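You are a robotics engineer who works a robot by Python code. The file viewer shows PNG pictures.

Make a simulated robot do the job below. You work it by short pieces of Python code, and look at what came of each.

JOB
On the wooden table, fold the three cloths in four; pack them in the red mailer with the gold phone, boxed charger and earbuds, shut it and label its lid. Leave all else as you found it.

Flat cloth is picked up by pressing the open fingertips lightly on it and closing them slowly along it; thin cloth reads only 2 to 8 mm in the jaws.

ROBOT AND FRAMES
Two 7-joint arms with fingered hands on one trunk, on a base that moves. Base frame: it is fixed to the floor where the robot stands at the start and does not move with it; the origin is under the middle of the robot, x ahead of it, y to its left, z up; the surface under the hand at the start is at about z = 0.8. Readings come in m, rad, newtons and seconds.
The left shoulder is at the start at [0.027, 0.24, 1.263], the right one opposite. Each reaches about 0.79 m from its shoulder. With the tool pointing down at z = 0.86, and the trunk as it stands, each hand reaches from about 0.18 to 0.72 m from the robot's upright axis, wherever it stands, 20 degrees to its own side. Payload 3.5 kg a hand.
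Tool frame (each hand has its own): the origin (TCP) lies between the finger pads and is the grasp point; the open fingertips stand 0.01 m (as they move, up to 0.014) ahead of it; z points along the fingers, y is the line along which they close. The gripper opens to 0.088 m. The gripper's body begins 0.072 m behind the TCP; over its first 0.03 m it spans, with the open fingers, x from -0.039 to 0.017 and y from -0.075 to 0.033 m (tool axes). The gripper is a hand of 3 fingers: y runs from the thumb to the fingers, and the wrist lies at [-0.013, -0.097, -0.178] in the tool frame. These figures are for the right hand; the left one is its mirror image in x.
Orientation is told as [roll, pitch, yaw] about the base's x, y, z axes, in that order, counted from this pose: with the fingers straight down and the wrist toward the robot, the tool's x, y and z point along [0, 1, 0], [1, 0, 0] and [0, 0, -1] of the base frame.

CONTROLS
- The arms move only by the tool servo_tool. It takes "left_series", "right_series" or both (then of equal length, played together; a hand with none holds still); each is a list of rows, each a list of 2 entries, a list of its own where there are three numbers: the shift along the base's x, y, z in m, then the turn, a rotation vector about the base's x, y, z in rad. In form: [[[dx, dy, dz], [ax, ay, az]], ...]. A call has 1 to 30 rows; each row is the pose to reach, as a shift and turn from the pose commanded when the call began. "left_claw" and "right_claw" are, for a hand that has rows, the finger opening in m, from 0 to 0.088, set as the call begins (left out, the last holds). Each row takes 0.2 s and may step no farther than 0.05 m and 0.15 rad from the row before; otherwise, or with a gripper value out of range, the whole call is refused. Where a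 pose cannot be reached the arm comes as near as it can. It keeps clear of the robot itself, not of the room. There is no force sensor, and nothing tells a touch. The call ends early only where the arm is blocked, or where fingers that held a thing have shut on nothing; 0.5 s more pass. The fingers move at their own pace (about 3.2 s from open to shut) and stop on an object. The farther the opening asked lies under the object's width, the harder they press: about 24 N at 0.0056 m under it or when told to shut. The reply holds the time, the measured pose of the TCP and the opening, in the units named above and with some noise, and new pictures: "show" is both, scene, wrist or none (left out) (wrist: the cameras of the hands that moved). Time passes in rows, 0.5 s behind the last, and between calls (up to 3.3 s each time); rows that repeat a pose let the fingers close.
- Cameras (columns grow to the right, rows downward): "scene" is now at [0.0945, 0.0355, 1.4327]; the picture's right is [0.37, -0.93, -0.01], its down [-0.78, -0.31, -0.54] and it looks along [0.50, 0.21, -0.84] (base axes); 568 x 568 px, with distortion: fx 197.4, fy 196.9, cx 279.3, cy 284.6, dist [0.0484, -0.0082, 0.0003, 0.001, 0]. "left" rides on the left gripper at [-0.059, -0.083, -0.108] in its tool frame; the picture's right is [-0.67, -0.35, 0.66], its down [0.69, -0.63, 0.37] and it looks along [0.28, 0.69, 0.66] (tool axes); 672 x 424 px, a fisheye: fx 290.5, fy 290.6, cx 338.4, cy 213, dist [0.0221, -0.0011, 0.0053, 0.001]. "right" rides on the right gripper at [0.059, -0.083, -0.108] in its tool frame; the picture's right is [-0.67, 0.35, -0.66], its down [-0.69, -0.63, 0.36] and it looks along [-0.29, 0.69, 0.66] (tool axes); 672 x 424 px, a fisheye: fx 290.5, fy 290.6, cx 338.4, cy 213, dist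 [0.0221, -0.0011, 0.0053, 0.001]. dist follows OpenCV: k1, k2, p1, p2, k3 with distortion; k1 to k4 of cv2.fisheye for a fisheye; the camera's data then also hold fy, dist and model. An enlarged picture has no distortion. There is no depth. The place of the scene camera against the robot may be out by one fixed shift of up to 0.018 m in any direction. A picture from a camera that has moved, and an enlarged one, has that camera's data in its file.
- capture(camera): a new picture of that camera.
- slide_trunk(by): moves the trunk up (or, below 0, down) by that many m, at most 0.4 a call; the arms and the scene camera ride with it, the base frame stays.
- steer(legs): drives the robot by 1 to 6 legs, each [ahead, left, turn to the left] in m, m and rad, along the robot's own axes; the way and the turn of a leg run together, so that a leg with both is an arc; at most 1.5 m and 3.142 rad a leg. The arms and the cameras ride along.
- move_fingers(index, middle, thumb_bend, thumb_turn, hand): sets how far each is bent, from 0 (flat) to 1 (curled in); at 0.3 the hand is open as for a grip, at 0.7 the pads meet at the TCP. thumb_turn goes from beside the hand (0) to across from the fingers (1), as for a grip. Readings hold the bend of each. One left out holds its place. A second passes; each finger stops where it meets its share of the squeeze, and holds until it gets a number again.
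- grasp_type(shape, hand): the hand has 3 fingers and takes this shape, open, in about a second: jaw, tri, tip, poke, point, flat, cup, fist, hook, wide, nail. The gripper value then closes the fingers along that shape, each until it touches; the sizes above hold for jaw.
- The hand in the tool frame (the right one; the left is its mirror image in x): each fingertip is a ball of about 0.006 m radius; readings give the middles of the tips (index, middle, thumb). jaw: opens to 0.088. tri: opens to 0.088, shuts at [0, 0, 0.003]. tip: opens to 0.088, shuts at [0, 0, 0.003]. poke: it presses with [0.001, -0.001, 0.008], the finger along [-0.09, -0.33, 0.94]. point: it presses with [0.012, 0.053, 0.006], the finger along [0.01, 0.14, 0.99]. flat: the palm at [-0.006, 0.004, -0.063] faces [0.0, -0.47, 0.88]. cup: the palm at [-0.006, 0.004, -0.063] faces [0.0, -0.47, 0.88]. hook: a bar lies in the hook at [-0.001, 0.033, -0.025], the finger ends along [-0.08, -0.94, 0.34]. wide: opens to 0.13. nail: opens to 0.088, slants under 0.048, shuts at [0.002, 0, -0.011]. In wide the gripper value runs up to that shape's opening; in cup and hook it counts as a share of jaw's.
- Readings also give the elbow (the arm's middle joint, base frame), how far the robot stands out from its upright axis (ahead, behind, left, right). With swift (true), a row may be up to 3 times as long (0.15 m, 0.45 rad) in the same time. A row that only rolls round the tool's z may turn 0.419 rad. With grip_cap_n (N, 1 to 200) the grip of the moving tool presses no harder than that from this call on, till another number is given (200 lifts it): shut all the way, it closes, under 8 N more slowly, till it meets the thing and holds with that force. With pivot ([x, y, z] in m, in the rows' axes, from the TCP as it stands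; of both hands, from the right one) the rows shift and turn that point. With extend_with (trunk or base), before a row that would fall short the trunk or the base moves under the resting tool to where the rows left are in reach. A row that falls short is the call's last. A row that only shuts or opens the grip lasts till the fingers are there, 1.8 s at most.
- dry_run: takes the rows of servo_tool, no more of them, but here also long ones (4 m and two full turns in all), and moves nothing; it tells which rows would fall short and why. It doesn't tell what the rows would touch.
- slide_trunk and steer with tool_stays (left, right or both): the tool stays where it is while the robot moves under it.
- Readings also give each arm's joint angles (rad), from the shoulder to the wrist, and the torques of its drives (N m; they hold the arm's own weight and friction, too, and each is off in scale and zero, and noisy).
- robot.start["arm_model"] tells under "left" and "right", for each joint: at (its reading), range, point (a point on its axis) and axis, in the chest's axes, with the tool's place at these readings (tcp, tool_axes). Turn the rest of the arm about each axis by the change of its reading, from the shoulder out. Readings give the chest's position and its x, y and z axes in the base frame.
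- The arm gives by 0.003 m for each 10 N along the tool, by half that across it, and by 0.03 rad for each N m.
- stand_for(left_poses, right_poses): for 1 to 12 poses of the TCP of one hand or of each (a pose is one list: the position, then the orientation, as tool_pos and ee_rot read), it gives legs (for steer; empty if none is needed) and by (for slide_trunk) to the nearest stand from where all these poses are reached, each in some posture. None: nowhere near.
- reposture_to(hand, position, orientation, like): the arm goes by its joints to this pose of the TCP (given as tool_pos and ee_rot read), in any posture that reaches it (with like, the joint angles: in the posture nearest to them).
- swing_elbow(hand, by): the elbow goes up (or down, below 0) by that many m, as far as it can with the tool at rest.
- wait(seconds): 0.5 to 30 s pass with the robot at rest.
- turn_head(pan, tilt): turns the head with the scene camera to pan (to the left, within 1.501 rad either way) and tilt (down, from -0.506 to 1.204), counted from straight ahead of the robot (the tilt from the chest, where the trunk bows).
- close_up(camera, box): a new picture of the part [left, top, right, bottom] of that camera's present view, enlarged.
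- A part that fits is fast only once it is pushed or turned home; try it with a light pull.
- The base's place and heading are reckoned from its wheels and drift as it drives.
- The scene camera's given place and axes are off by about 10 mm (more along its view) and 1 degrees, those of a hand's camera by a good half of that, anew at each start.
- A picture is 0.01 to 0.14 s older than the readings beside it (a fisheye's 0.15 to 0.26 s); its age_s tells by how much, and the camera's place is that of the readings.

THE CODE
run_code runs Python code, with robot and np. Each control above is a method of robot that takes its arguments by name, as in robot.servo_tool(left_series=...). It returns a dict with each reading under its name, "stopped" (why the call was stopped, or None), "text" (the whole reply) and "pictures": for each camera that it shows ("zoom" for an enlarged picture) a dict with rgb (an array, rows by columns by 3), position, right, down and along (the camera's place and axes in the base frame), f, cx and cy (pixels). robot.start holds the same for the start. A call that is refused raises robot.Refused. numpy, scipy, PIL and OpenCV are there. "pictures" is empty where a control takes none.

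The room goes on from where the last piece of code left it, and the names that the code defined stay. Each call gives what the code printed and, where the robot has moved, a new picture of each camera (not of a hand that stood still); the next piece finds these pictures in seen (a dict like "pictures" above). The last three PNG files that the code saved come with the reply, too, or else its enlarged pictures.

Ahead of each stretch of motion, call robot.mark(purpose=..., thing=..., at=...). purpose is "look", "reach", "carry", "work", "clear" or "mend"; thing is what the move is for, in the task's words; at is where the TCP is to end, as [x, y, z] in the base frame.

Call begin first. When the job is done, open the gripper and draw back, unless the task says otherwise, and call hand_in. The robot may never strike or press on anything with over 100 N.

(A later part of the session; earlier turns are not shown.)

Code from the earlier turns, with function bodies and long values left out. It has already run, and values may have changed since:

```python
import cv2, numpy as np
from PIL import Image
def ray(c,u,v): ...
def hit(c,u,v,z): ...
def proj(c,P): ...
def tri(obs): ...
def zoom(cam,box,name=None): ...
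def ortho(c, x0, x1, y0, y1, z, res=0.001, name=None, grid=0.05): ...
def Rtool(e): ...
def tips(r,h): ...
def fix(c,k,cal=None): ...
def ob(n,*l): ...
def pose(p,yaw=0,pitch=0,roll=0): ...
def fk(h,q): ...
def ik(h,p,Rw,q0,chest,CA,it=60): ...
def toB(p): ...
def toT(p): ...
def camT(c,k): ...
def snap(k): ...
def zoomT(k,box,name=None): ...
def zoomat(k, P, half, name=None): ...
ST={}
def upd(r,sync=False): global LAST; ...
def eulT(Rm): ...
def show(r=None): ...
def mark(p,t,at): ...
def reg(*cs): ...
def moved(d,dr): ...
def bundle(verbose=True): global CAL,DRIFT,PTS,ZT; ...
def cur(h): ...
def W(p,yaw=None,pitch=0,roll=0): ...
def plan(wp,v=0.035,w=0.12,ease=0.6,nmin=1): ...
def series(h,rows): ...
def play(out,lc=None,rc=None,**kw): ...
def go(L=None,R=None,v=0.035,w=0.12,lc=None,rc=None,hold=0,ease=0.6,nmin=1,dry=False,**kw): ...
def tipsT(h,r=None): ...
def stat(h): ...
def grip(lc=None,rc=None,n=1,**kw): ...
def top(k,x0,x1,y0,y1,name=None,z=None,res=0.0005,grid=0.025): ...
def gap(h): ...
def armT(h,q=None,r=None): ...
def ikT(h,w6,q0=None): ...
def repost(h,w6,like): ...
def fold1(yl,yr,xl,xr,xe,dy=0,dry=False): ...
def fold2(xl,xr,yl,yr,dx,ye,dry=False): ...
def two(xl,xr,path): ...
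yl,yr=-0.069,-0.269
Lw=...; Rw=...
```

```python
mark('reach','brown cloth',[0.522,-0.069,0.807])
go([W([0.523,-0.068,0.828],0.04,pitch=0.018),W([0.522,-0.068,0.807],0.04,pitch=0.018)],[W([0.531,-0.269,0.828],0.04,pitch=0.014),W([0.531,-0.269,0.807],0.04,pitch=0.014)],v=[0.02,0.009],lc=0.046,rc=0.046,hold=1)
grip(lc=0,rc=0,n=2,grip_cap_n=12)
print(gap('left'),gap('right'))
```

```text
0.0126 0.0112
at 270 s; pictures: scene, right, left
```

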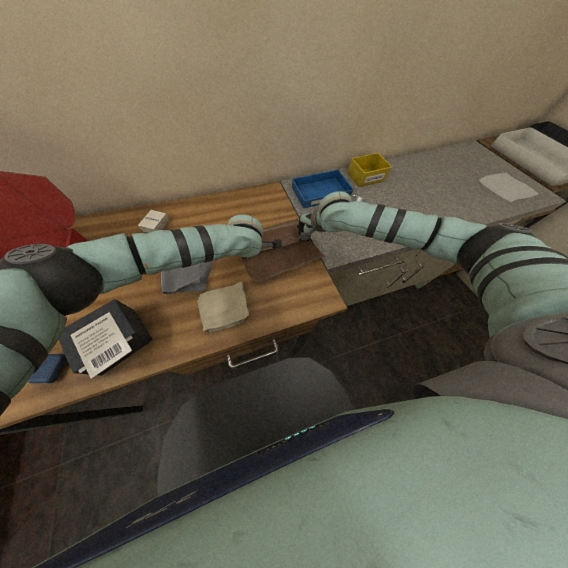

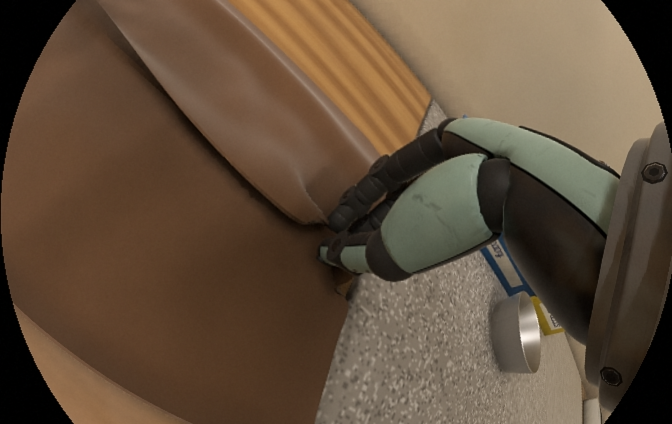

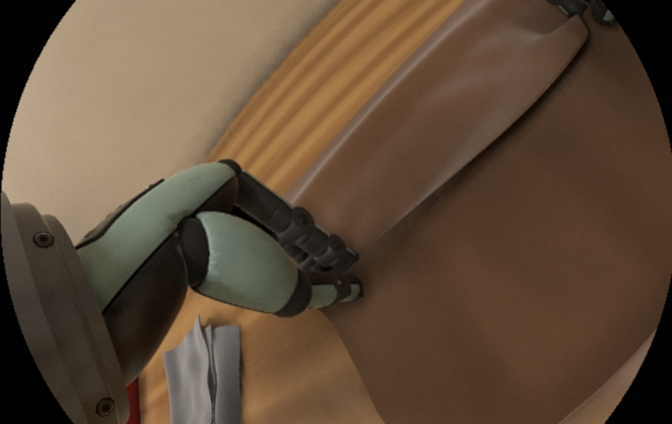

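```python
mark('work','brown cloth',[0.525,-0.068,0.823])
yl,yr=-0.068,-0.269
Lw=[W([0.521,yl,0.87],0.03),W([0.47,yl,0.932],0,pitch=0.15),W([0.425,yl,0.94],0,pitch=0.3)]
Rw=[W([0.528,yr,0.87],0.03),W([0.47,yr,0.932],0,pitch=0.15),W([0.425,yr,0.94],0,pitch=0.3)]
go(Lw,Rw,v=0.022,hold=1); print(gap('left'),gap('right'))
zoomat('scene',[0.43,-0.17,0.87],0.16,'a.png')
```

```text
0.0126 0.0094
at 273 s; pictures: scene, right, left, a.png
```

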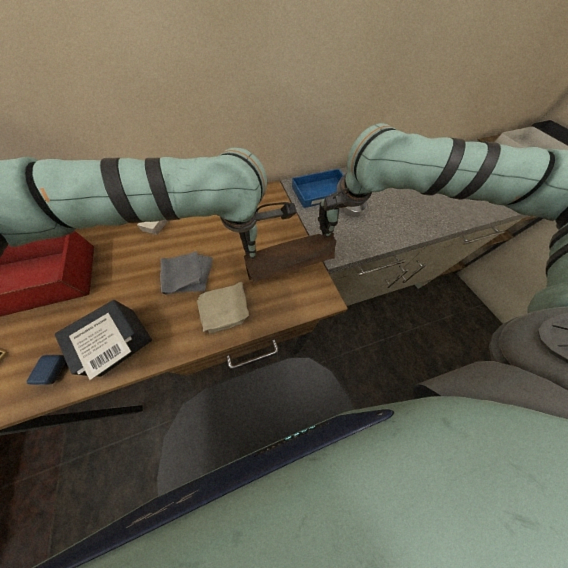

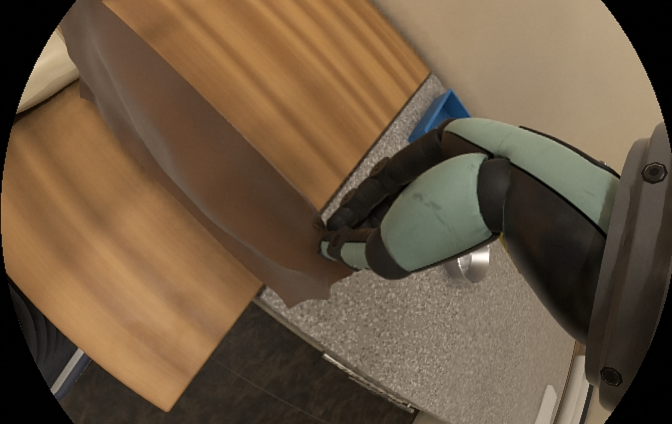

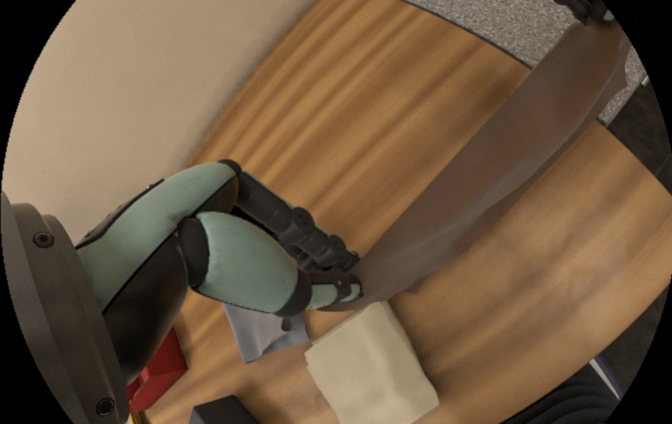

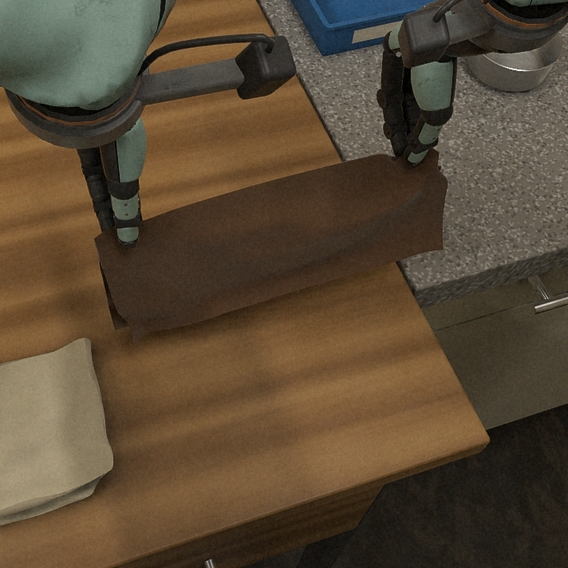

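```python
dn=[(0.44,0.908,0.42,0.004),(0.475,0.882,0.48,0.008),(0.515,0.855,0.5,0.01),(0.547,0.834,0.5,0.01),(0.562,0.824,0.5,0.01)]
Lw=[W([x,yl+d,z_],0,pitch=p) for x,z_,p,d in dn]; Rw=[W([x,yr+d,z_],0,pitch=p) for x,z_,p,d in dn]
t=go(Lw,Rw,v=0.02,dry=True)
if 'every row' in t:
    go(Lw,Rw,v=0.018); print(gap('left'),gap('right'))
top('scene',0.3,0.75,-0.35,0.1,'a.png')
```

```text
11 rows: left hand would fall short: row 11 (row 11: the arm is stretched; short by 0.009 m and 0.0 rad; the last pose is in reach with the trunk moved by -0.1 m; with extend_with the robot looks for a place from which the rows are in reach)
left fingertips at the last pose, as now bent (base frame): [[0.641, -0.327, 0.821], [0.641, -0.312, 0.819], [0.631, -0.322, 0.825]]
right fingertips at the last pose, as now bent (base frame): [[0.667, -0.515, 0.818], [0.663, -0.528, 0.82], [0.657, -0.518, 0.825]]
at 274 s; pictures: scene, a.png
```

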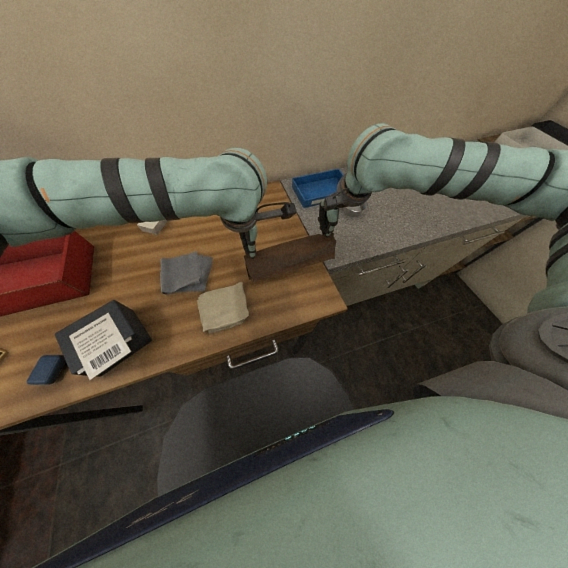

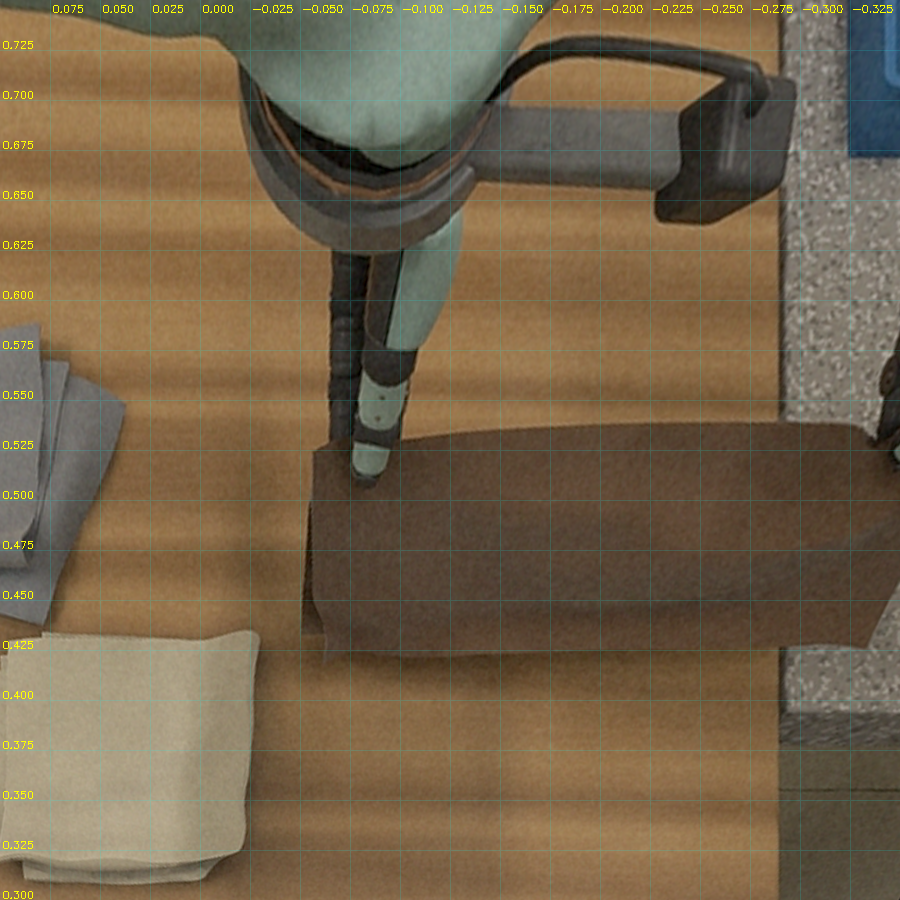

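```python
dn=[(0.435,0.908,0.42,0.004),(0.468,0.882,0.48,0.008),(0.505,0.855,0.48,0.011),(0.535,0.834,0.46,0.012),(0.548,0.824,0.45,0.012)]
Lw=[W([x,yl+d,z_],0,pitch=p) for x,z_,p,d in dn]; Rw=[W([x,yr+d,z_],0,pitch=p) for x,z_,p,d in dn]
t=go(Lw,Rw,v=0.02,dry=True)
if 'every row' in t:
    go(Lw,Rw,v=0.018); print(gap('left'),gap('right'))
top('scene',0.3,0.75,-0.35,0.1,'a.png')
```

```text
11 rows: every row is in reach
left fingertips at the last pose, as now bent (base frame): [[0.627, -0.326, 0.821], [0.627, -0.311, 0.819], [0.616, -0.321, 0.825]]
right fingertips at the last pose, as now bent (base frame): [[0.653, -0.515, 0.818], [0.649, -0.527, 0.82], [0.643, -0.518, 0.824]]
0.0111 0.0094
at 278 s; pictures: scene, right, left, a.png
```

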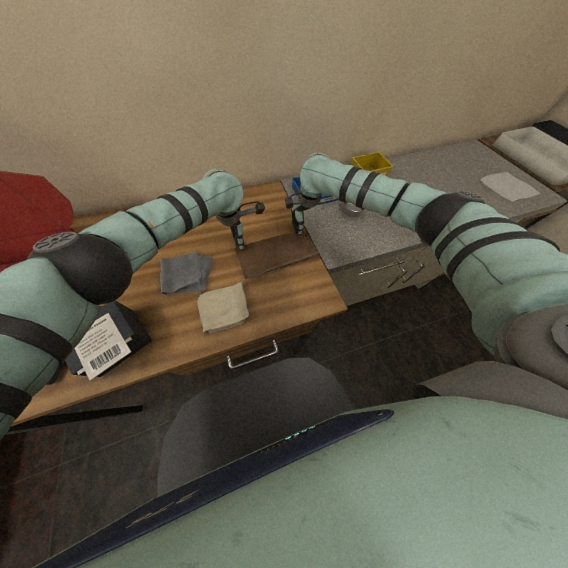

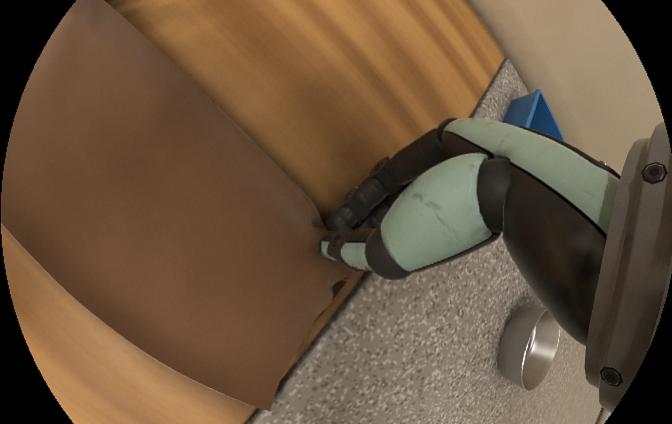

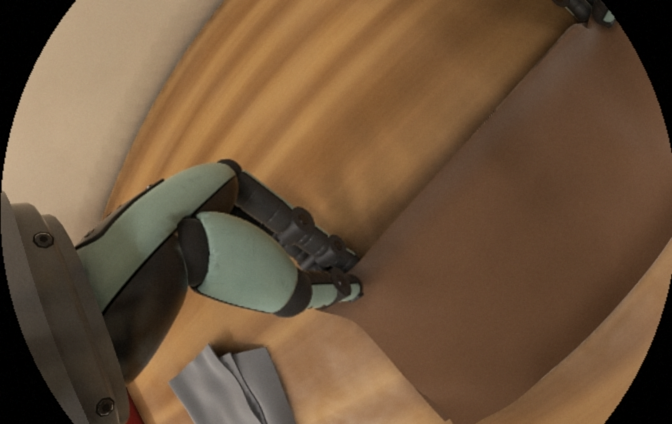

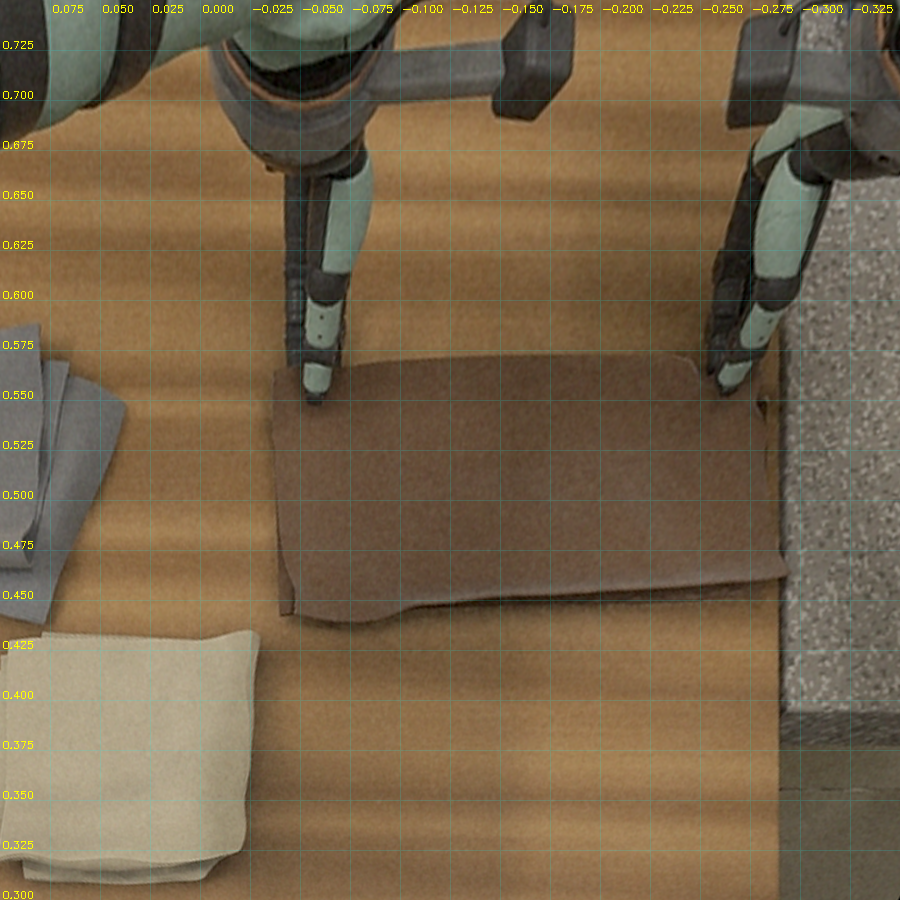

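```python
yl2,yr2=ST['left'][0][1],ST['right'][0][1]
Lw=[W([0.553,yl2,0.85],0,pitch=0.38),W([0.52,-0.06,0.89],-0.5,pitch=0.15),W([0.475,-0.11,0.885],-1.25,pitch=0.03),W([0.468,-0.158,0.86],-1.57,pitch=0.018)]
Rw=[W([0.556,yr2,0.85],0,pitch=0.38),W([0.56,-0.255,0.89],0.5,pitch=0.15),W([0.552,-0.21,0.885],1.25,pitch=0.03),W([0.548,-0.163,0.86],1.57,pitch=0.014)]
t=go(Lw,Rw,v=0.03,dry=True)
path=[(-0.16,0.87,0),(-0.185,0.93,-0.3),(-0.205,0.938,-0.55),(-0.19,0.908,-0.6),(-0.145,0.888,-0.6),(-0.105,0.863,-0.6),(-0.078,0.84,-0.6),(-0.068,0.832,-0.6)]
L2,R2=two(0.468,0.548,path)
t=go(Lw+L2,Rw+R2,v=0.04,w=0.14,dry=True)
for h,ws in (('left',Lw+L2),('right',Rw+R2)):
    q=np.array(LAST[h+'_joint angles'])
    for w_ in ws:
        o=ikT(h,w_,q); q=o[0] if isinstance(o,tuple) else o
        A=armT(h,q); print(h,np.round(w_,3),np.round(q,2),'elb',np.round(A[3],3),'wr',np.round(A[5],3))
```

```text
18 rows: every row is in reach
left fingertips at the last pose, as now bent (base frame): [[0.55, -0.43, 0.857], [0.566, -0.431, 0.856], [0.555, -0.42, 0.856]]
right fingertips at the last pose, as now bent (base frame): [[0.633, -0.417, 0.858], [0.645, -0.422, 0.857], [0.636, -0.429, 0.859]]
33 rows: every row is in reach
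left fingertips at the last pose, as now bent (base frame): [[0.542, -0.341, 0.83], [0.557, -0.342, 0.83], [0.547, -0.333, 0.824]]
right fingertips at the last pose, as now bent (base frame): [[0.624, -0.327, 0.825], [0.636, -0.331, 0.828], [0.626, -0.336, 0.833]]
left [ 0.553 -0.056  0.85   0.     0.38   0.   ] [ 1.46  0.13 -1.29  0.82  1.57 -1.49  1.46] elb [0.348 0.173 1.105] wr [ 0.529 -0.044  1.051]
left [ 0.52 -0.06  0.89  0.    0.15 -0.5 ] [ 1.43  0.39 -1.3   1.39  1.36 -1.34  1.26] elb [0.358 0.249 1.114] wr [ 0.465 -0.016  1.08 ]
left [ 0.475 -0.11   0.885  0.     0.03  -1.25 ] [ 1.36  0.36 -1.26  1.39  1.53 -1.04  0.33] elb [0.352 0.247 1.093] wr [ 0.458 -0.019  1.066]
left [ 0.468 -0.158  0.86   0.     0.018 -1.57 ] [ 1.36  0.14 -1.2   1.05  1.79 -1.07 -0.24] elb [0.341 0.184 1.076] wr [ 0.481 -0.064  1.04 ]
left [ 0.468 -0.159  0.87   0.     0.    -1.57 ] [ 1.36  0.15 -1.19  1.08  1.8  -1.07 -0.24] elb [0.343 0.188 1.079] wr [ 0.481 -0.062  1.048]
left [ 0.468 -0.184  0.93   0.    -0.3   -1.57 ] [ 1.29  0.22 -1.05  1.22  1.83 -0.92 -0.36] elb [0.341 0.213 1.067] wr [ 0.48  -0.039  1.071]
left [ 0.468 -0.204  0.938  0.    -0.55  -1.57 ] [ 1.15  0.16 -0.91  1.19  1.9  -0.81 -0.65] elb [0.321 0.211 1.027] wr [ 0.48  -0.028  1.039]
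left [ 0.468 -0.189  0.908  0.    -0.6   -1.57 ] [ 1.04  0.15 -0.86  1.18  1.95 -0.81 -0.81] elb [0.305 0.219 1.   ] wr [ 0.48  -0.008  1.   ]
left [ 0.468 -0.144  0.888  0.    -0.6   -1.57 ] [ 0.95  0.25 -0.84  1.26  2.   -0.86 -0.86] elb [0.293 0.255 0.984] wr [0.481 0.037 0.98 ]
left [ 0.468 -0.104  0.863  0.    -0.6   -1.57 ] [ 0.87  0.31 -0.8   1.29  2.06 -0.91 -0.95] elb [0.278 0.28  0.97 ] wr [0.481 0.077 0.955]
left [ 0.468 -0.077  0.84   0.    -0.6   -1.57 ] [ 0.81  0.34 -0.77  1.27  2.11 -0.96 -1.03] elb [0.266 0.293 0.96 ] wr [0.481 0.104 0.932]
left [ 0.468 -0.067  0.832  0.    -0.6   -1.57 ] [ 0.79  0.35 -0.76  1.26  2.13 -0.98 -1.06] elb [0.262 0.297 0.957] wr [0.481 0.114 0.924]
right [ 0.556 -0.257  0.85   0.     0.38   0.   ] [ 1.04  0.89 -0.92  1.36  1.54 -1.54  1.08] elb [ 0.282 -0.409  1.078] wr [ 0.532 -0.27   1.051]
right [ 0.56  -0.255  0.89   0.     0.15   0.5  ] [ 0.95  1.   -0.79  1.53  1.56 -1.3   0.49] elb [ 0.255 -0.441  1.082] wr [ 0.505 -0.299  1.08 ]
right [ 0.552 -0.21   0.885  0.     0.03   1.25 ] [ 0.95  0.88 -0.72  1.34  1.99 -1.4  -0.43] elb [ 0.271 -0.414  1.063] wr [ 0.535 -0.301  1.066]
right [ 0.548 -0.163  0.86   0.     0.014  1.57 ] [ 1.02  0.71 -0.75  1.17  2.1  -1.54 -0.71] elb [ 0.296 -0.369  1.05 ] wr [ 0.56  -0.257  1.039]
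right [ 0.548 -0.161  0.87   0.     0.     1.57 ] [ 1.02  0.72 -0.75  1.18  2.12 -1.55 -0.69] elb [ 0.297 -0.371  1.053] wr [ 0.561 -0.258  1.048]
right [ 0.548 -0.186  0.93   0.     0.3    1.57 ] [ 1.22  0.81 -0.9   1.29  2.1  -1.75 -0.39] elb [ 0.316 -0.376  1.11 ] wr [ 0.56  -0.226  1.128]
right [ 0.548 -0.206  0.938  0.     0.55   1.57 ] [ 1.32  0.8  -1.03  1.3   2.06 -1.88 -0.24] elb [ 0.327 -0.364  1.132] wr [ 0.56  -0.196  1.14 ]
right [ 0.548 -0.191  0.908  0.     0.6    1.57 ] [ 1.3   0.72 -1.07  1.26  1.97 -1.86 -0.23] elb [ 0.333 -0.346  1.118] wr [ 0.561 -0.171  1.109]
right [ 0.548 -0.146  0.888  0.     0.6    1.57 ] [ 1.32  0.6  -1.1   1.19  1.91 -1.82 -0.2 ] elb [ 0.342 -0.312  1.106] wr [ 0.56  -0.126  1.09 ]
right [ 0.548 -0.106  0.863  0.     0.6    1.57 ] [ 1.32  0.47 -1.12  1.08  1.85 -1.77 -0.2 ] elb [ 0.347 -0.275  1.093] wr [ 0.561 -0.086  1.064]
right [ 0.548 -0.079  0.84   0.     0.6    1.57 ] [ 1.32  0.37 -1.13  0.97  1.79 -1.71 -0.24] elb [ 0.346 -0.246  1.083] wr [ 0.561 -0.059  1.041]
right [ 0.548 -0.069  0.832  0.     0.6    1.57 ] [ 1.32  0.33 -1.14  0.92  1.77 -1.69 -0.25] elb [ 0.346 -0.234  1.079] wr [ 0.56  -0.049  1.033]
at 278 s; pictures: scene
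```

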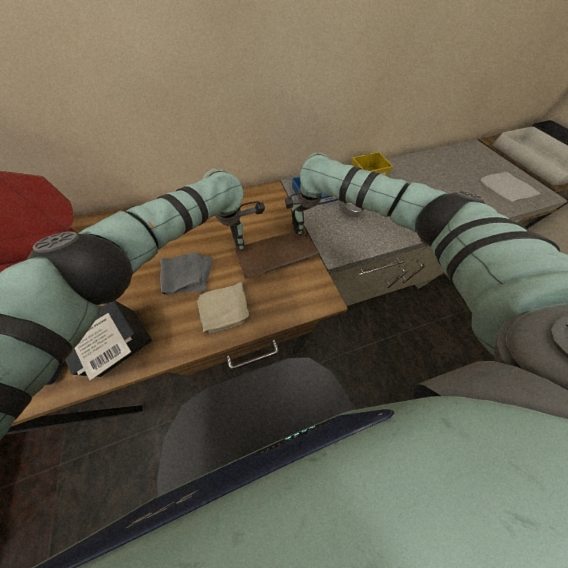

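```python
mark('clear','brown cloth',[0.553,yl2,0.85])
grip(lc=0.03,rc=0.03,n=2)
mark('reach','brown cloth',[0.468,-0.158,0.86])
go(Lw,Rw,v=[0.014,0.03,0.03,0.025],w=0.13)
show()
top('scene',0.38,0.65,-0.33,0.02,'a.png')
top('left',0.38,0.65,-0.33,0.02,'b.png');top('right',0.38,0.65,-0.33,0.02,'c.png')
```

```text
t 283.8 stopped None chest [0.0027 0.0077 1.1716]
left T [ 0.4671 -0.1579  0.8603] cmd [ 0.468 -0.158  0.86 ] eul [ 0.003  0.021 -1.571] w 0.0292 elbow [0.336 0.186 1.071] 
   q [1.333, 0.129, -1.159, 1.068, 1.747, -1.112, -0.218] tau [13.72, 1.57, 4.51, 1.96, 0.32, 0.14, -0.1]
right T [ 0.5475 -0.1628  0.86  ] cmd [ 0.548 -0.163  0.86 ] eul [-0.     0.016  1.572] w 0.03 elbow [ 0.291 -0.367  1.048] 
   q [1.0, 0.707, -0.723, 1.182, 2.086, -1.569, -0.689] tau [9.5, 6.26, 4.97, 2.04, 0.34, 0.17, -0.14]
at 284 s; pictures: scene, right, left, a.png, b.png, c.png
```

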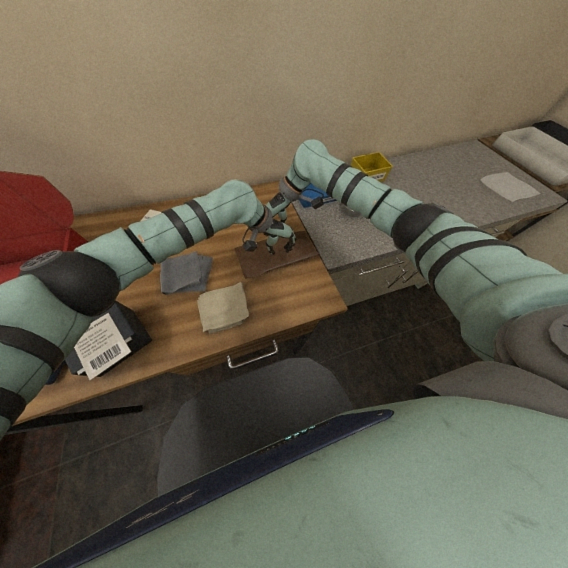

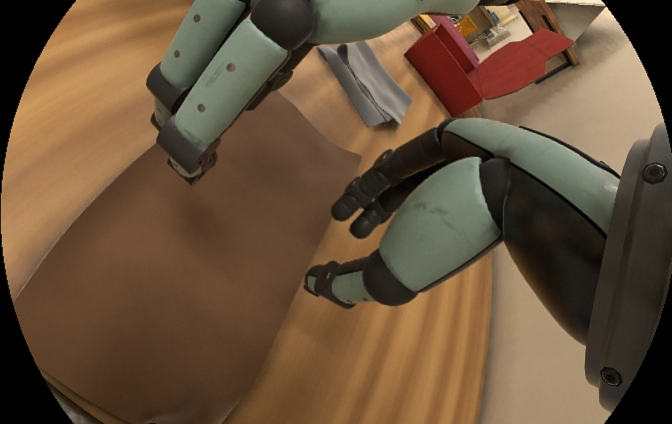

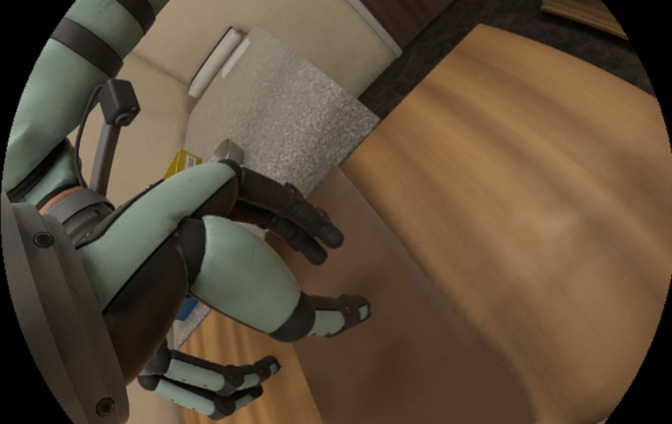

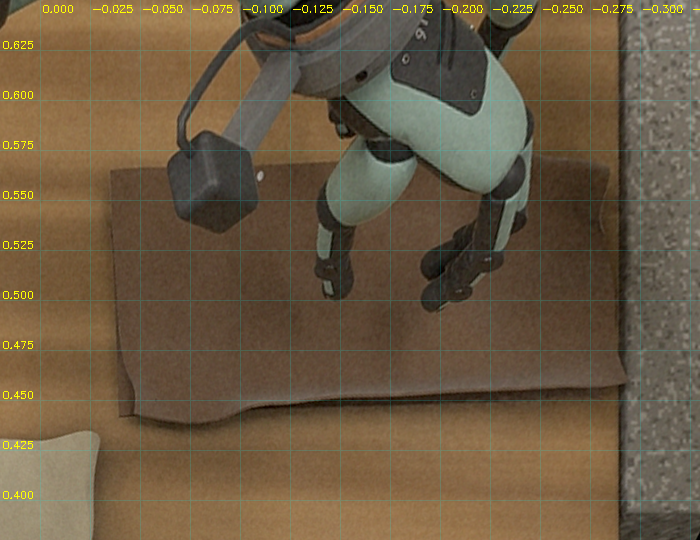

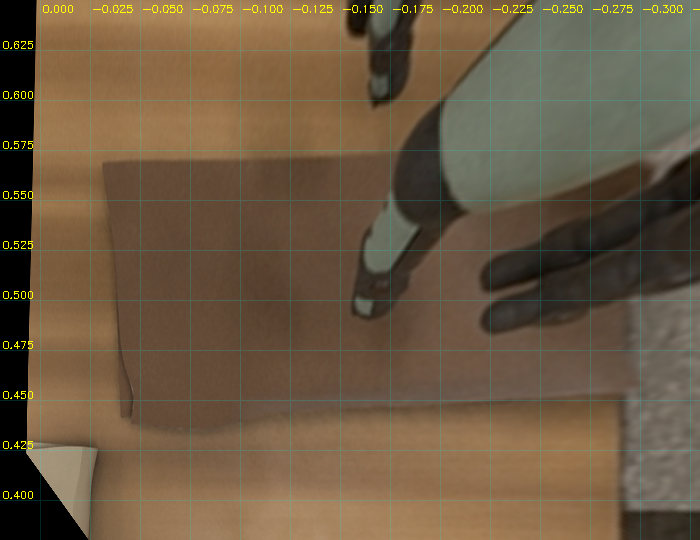

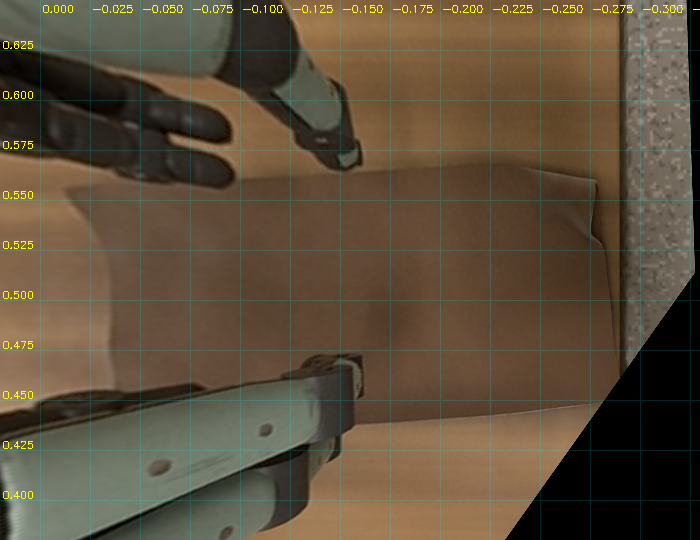

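```python
mark('reach','brown cloth',[0.466,-0.161,0.808])
xl,xr=0.466,0.542
go([W([xl,-0.161,0.828],-1.57,pitch=0.018),W([xl,-0.161,0.8083],-1.57,pitch=0.018)],[W([xr,-0.1605,0.828],1.57,pitch=0.014),W([xr,-0.1605,0.8083],1.57,pitch=0.014)],v=[0.014,0.008],lc=0.05,rc=0.05,hold=1)
grip(lc=0,rc=0,n=2,grip_cap_n=12)
print(gap('left'),gap('right'))
```

```text
0.015 0.0146
at 289 s; pictures: scene, right, left
```

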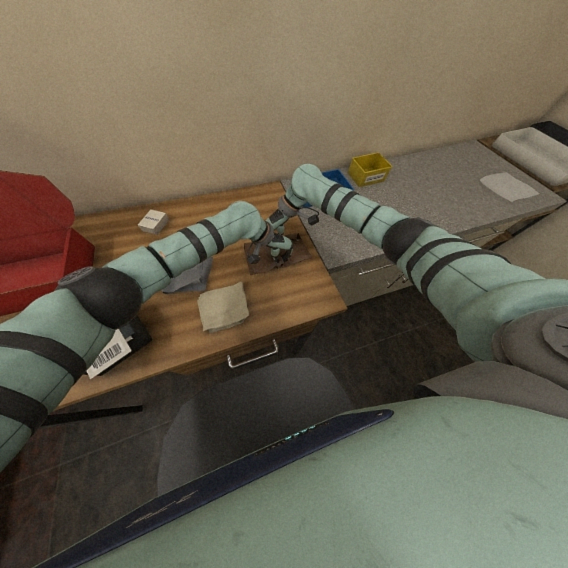

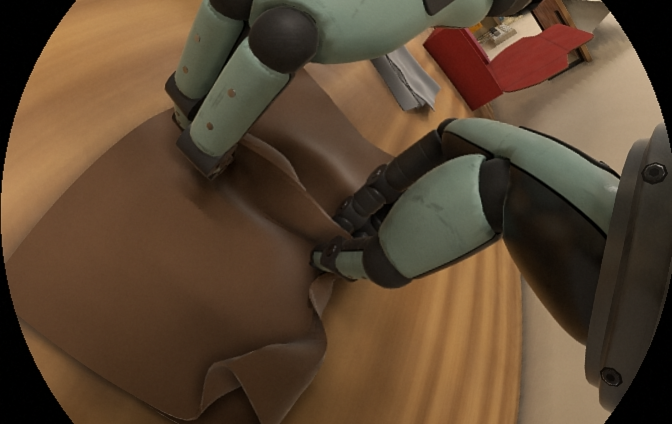

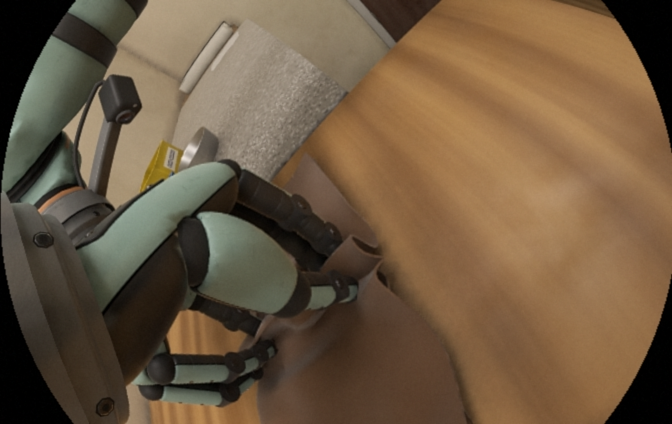

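```python
mark('work','brown cloth',[xl,-0.1,0.832])
up=[(-0.162,0.87,0),(-0.195,0.93,-0.28),(-0.232,0.94,-0.52)]
dn=[(-0.22,0.908,-0.56),(-0.175,0.888,-0.56),(-0.135,0.863,-0.56),(-0.108,0.84,-0.56),(-0.098,0.832,-0.56)]
L1,R1=two(xl,xr,up);L2,R2=two(xl,xr,dn)
t=go(L1+L2,R1+R2,v=0.022,dry=True)
if 'every row' in t:
    go(L1,R1,v=0.022,w=0.1,hold=1); print(gap('left'),gap('right')); show()
    zoomat('scene',[0.5,-0.22,0.87],0.13,'a.png')
    q=np.array(LAST['left_joint angles'])
    for w_ in L2:
        o=ikT('left',w_,q); q=o[0] if isinstance(o,tuple) else o
        A=armT('left',q); print(np.round(w_,3),'elb',np.round(A[3],3),'wr',np.round(A[5],3))
```

```text
20 rows: every row is in reach
left fingertips at the last pose, as now bent (base frame): [[0.545, -0.376, 0.833], [0.558, -0.374, 0.832], [0.55, -0.362, 0.825]]
right fingertips at the last pose, as now bent (base frame): [[0.621, -0.362, 0.827], [0.634, -0.36, 0.827], [0.623, -0.373, 0.836]]
0.0123 0.0131
t 291.8 stopped None chest [0.0026 0.0076 1.1722]
left T [ 0.4662 -0.2303  0.9399] cmd [ 0.466  -0.2308  0.94  ] eul [-0.005 -0.52  -1.561] w 0.0 elbow [0.318 0.184 1.034] 
   q [1.183, 0.065, -0.885, 1.108, 1.822, -0.829, -0.59] tau [13.11, -0.35, 3.6, 3.57, 0.52, 0.15, -0.04]
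right T [ 0.5423 -0.2339  0.94  ] cmd [ 0.542  -0.2333  0.94  ] eul [-0.002  0.518  1.569] w 0.002 elbow [ 0.31  -0.385  1.128] 
   q [1.251, 0.869, -0.948, 1.349, 2.073, -1.911, -0.276] tau [10.47, 5.18, 5.54, 0.42, -0.01, 0.08, -0.17]
[ 0.466 -0.219  0.908  0.    -0.56  -1.57 ] elb [0.305 0.187 1.008] wr [ 0.478 -0.042  1.007]
[ 0.466 -0.174  0.888  0.    -0.56  -1.57 ] elb [0.296 0.225 0.989] wr [0.478 0.003 0.987]
[ 0.466 -0.134  0.863  0.    -0.56  -1.57 ] elb [0.283 0.253 0.973] wr [0.479 0.043 0.962]
[ 0.466 -0.107  0.84   0.    -0.56  -1.57 ] elb [0.272 0.268 0.962] wr [0.479 0.07  0.939]
[ 0.466 -0.097  0.832  0.    -0.56  -1.57 ] elb [0.268 0.273 0.959] wr [0.479 0.08  0.931]
at 292 s; pictures: scene, right, left, a.png
```

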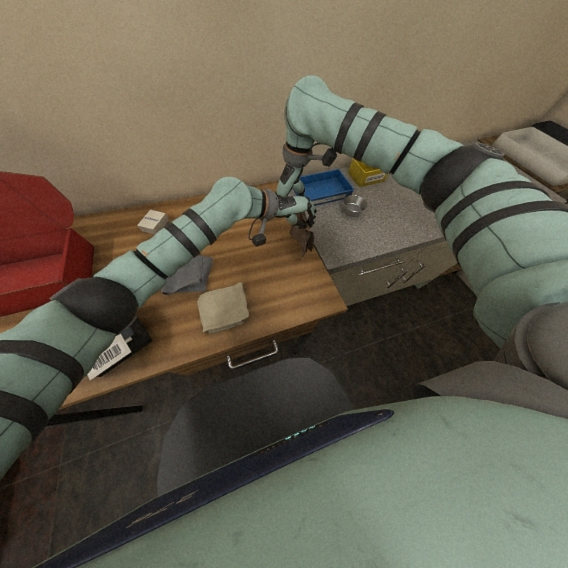

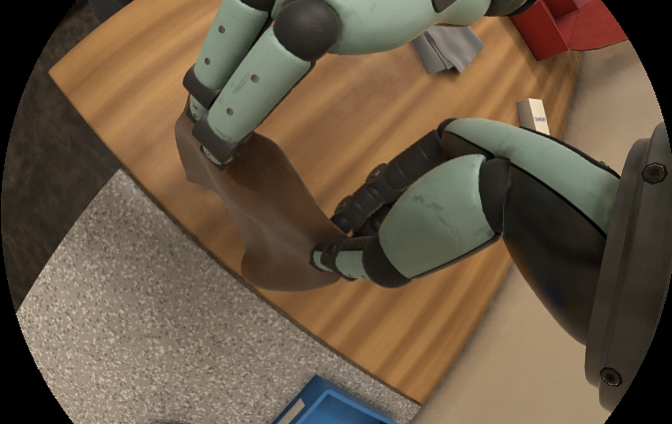

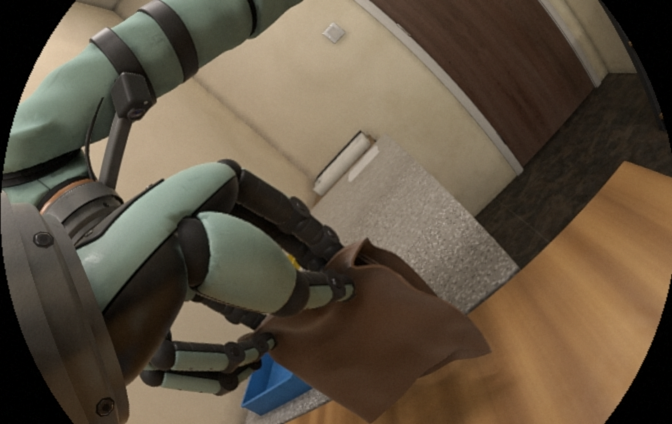

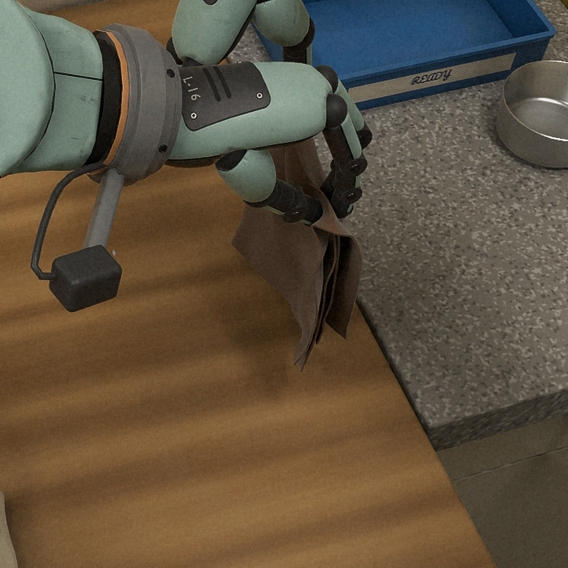

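```python
cs=zoomat('scene',[0.5,-0.22,0.87],0.13); cl=snap('left')
print(tri([(cs,298,370),(cl,490,352)])); print(tri([(cs,232,243),(cl,375,420)]))
zl=zoomT('left',[270,200,520,424],'a.png')
zr=zoomT('right',[150,90,380,320],'b.png')
```

```text
(array([ 0.4434, -0.221 ,  0.8301]), [0.0009738785313654027, 0.0009738785313655549])
(array([ 0.5345, -0.2105,  0.8461]), [0.0018720583236409235, 0.001872058323640922])
at 292 s; pictures: a.png, b.png
```

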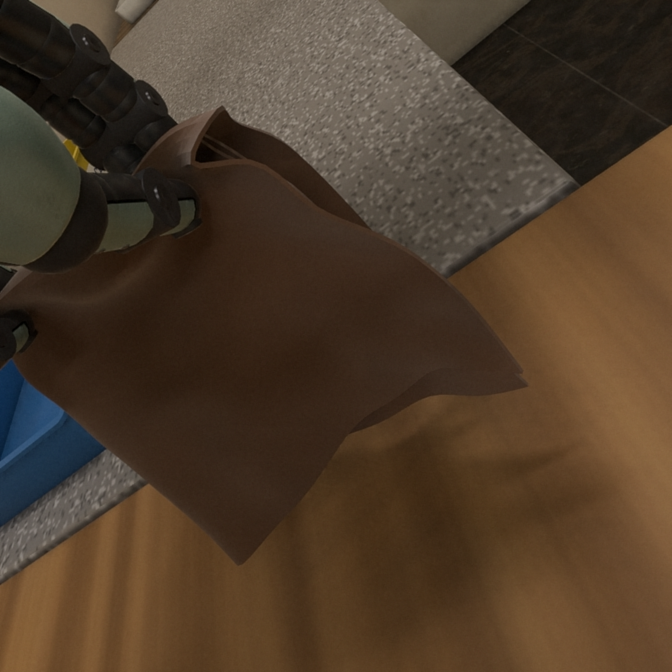

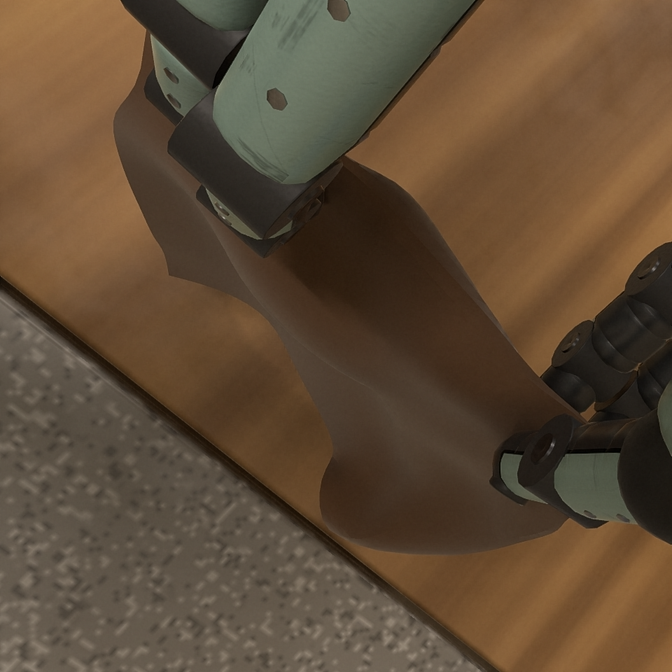

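```python
upd(robot.swing_elbow(hand='left',by=0.05)); print(toT(LAST['left_elbow']),gap('left'))
dn=[(-0.228,0.909,-0.56),(-0.19,0.896,-0.58),(-0.15,0.885,-0.58),(-0.113,0.863,-0.58),(-0.086,0.84,-0.56),(-0.076,0.832,-0.55)]
L2,R2=two(xl,xr,dn)
t=go(L2,R2,v=0.022,dry=True)
q=np.array(LAST['left_joint angles'])
for w_ in L2:
    o=ikT('left',w_,q); q=o[0] if isinstance(o,tuple) else o
    A=armT('left',q); print(np.round(w_,3),'elb',np.round(A[3],3),'wr',np.round(A[5],3))
if 'every row' in t and A[3][2]>0.98:
    go(L2,R2,v=0.018); print(gap('left'),gap('right')); show()
    zoomat('scene',[0.5,-0.14,0.81],0.11,'a.png')
```

```text
[0.3428 0.1964 1.085 ] 0.0123
11 rows: every row is in reach
left fingertips at the last pose, as now bent (base frame): [[0.544, -0.353, 0.833], [0.556, -0.351, 0.831], [0.549, -0.341, 0.826]]
right fingertips at the last pose, as now bent (base frame): [[0.618, -0.34, 0.827], [0.632, -0.34, 0.828], [0.621, -0.351, 0.836]]
[ 0.466 -0.227  0.909  0.    -0.56  -1.57 ] elb [0.332 0.193 1.051] wr [ 0.479 -0.05   1.008]
[ 0.466 -0.189  0.896  0.    -0.58  -1.57 ] elb [0.328 0.231 1.035] wr [ 0.478 -0.01   0.992]
[ 0.466 -0.149  0.885  0.    -0.58  -1.57 ] elb [0.321 0.266 1.025] wr [0.478 0.03  0.981]
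[ 0.466 -0.112  0.863  0.    -0.58  -1.57 ] elb [0.308 0.292 1.01 ] wr [0.479 0.067 0.959]
[ 0.466 -0.085  0.84   0.    -0.56  -1.57 ] elb [0.298 0.307 1.001] wr [0.478 0.092 0.939]
[ 0.466 -0.075  0.832  0.    -0.55  -1.57 ] elb [0.295 0.312 0.998] wr [0.479 0.101 0.933]
0.0123 0.0132
t 297.2 stopped None chest [0.0024 0.009  1.1725]
left T [ 0.4661 -0.0749  0.8319] cmd [ 0.466  -0.0747  0.832 ] eul [ 0.    -0.553 -1.571] w 0.0 elbow [0.291 0.313 0.996] 
   q [0.948, 0.447, -1.052, 1.286, 2.299, -0.75, -1.136] tau [12.24, 2.16, 3.92, 3.17, 0.43, 0.04, -0.01]
right T [ 0.5422 -0.0778  0.8311] cmd [ 0.542  -0.0772  0.832 ] eul [-0.     0.552  1.569] w 0.002 elbow [ 0.338 -0.256  1.071] 
   q [1.255, 0.394, -1.07, 1.031, 1.754, -1.7, -0.241] tau [11.19, 2.87, 4.85, 0.9, -0.06, 0.13, -0.21]
at 297 s; pictures: scene, right, left, a.png
```

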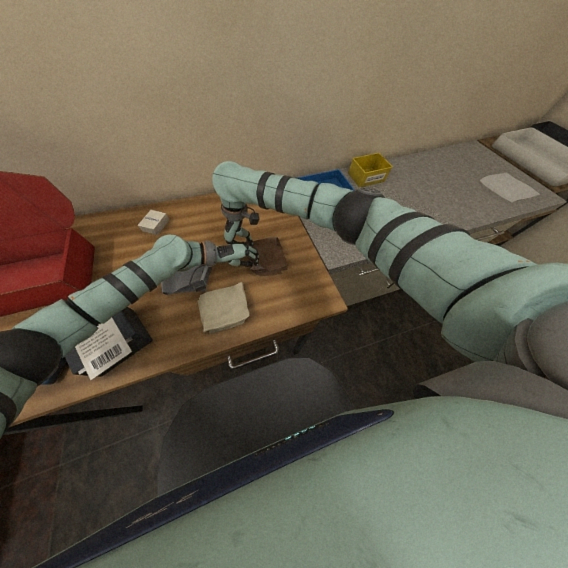

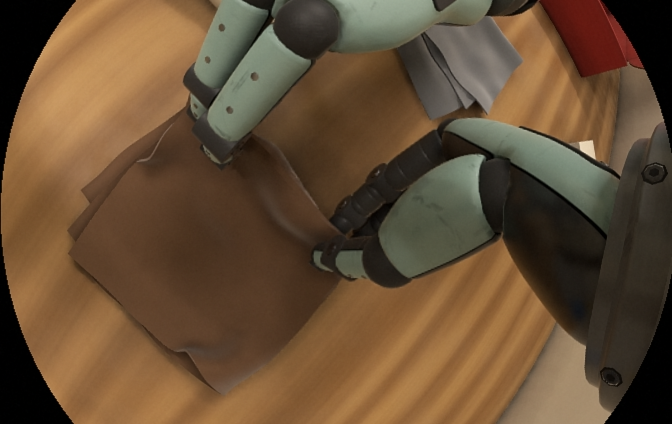

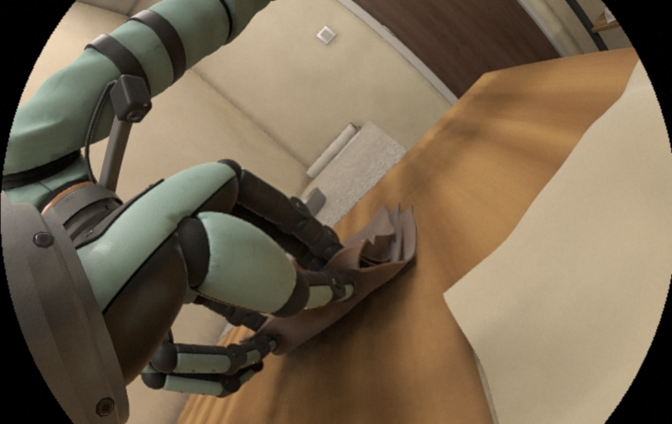

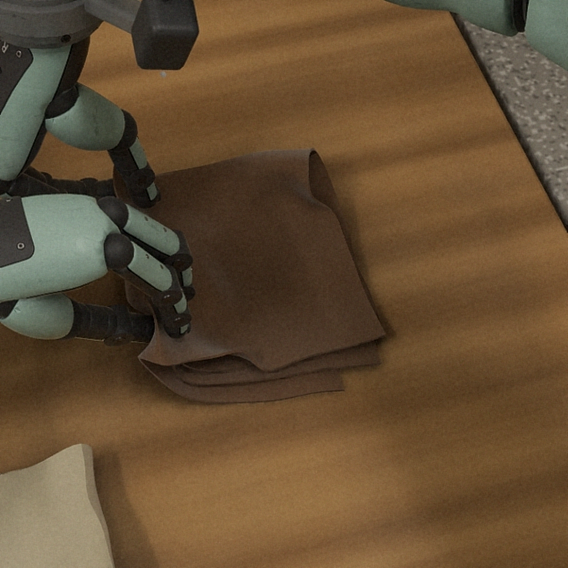

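```python
mark('clear','brown cloth',[xl,-0.04,0.87])
grip(lc=0.028,rc=0.028,n=2)
L2,R2=two(xl,xr,[(-0.058,0.843,-0.52),(-0.03,0.875,-0.3),(0.02,0.895,-0.05)])
go(L2,R2,v=[0.012,0.025,0.03],w=0.12)
show()
top('scene',0.28,0.65,-0.25,0.25,'a.png')
zr=zoomat('right',[0.52,0.12,0.81],0.09,'b.png')
zs=zoomat('scene',[0.51,0.12,0.81],0.09,'c.png')
```

```text
t 301.8 stopped None chest [0.0028 0.0094 1.1718]
left T [0.4663 0.0211 0.8947] cmd [0.466  0.0213 0.895 ] eul [-0.004 -0.052 -1.566] w 0.03 elbow [0.335 0.366 1.147] 
   q [1.414, 0.791, -1.443, 1.63, 2.091, -0.815, -0.445] tau [12.53, 4.21, 5.14, 0.05, 0.17, 0.25, -0.05]
right T [0.5417 0.0189 0.8955] cmd [0.542  0.0187 0.895 ] eul [0.003 0.054 1.571] w 0.0288 elbow [ 0.335 -0.257  1.064] 
   q [1.215, 0.379, -0.834, 1.119, 1.88, -1.499, -0.374] tau [10.73, 3.47, 4.72, 2.23, 0.24, 0.21, -0.07]
at 302 s; pictures: scene, right, left, a.png, b.png, c.png
```

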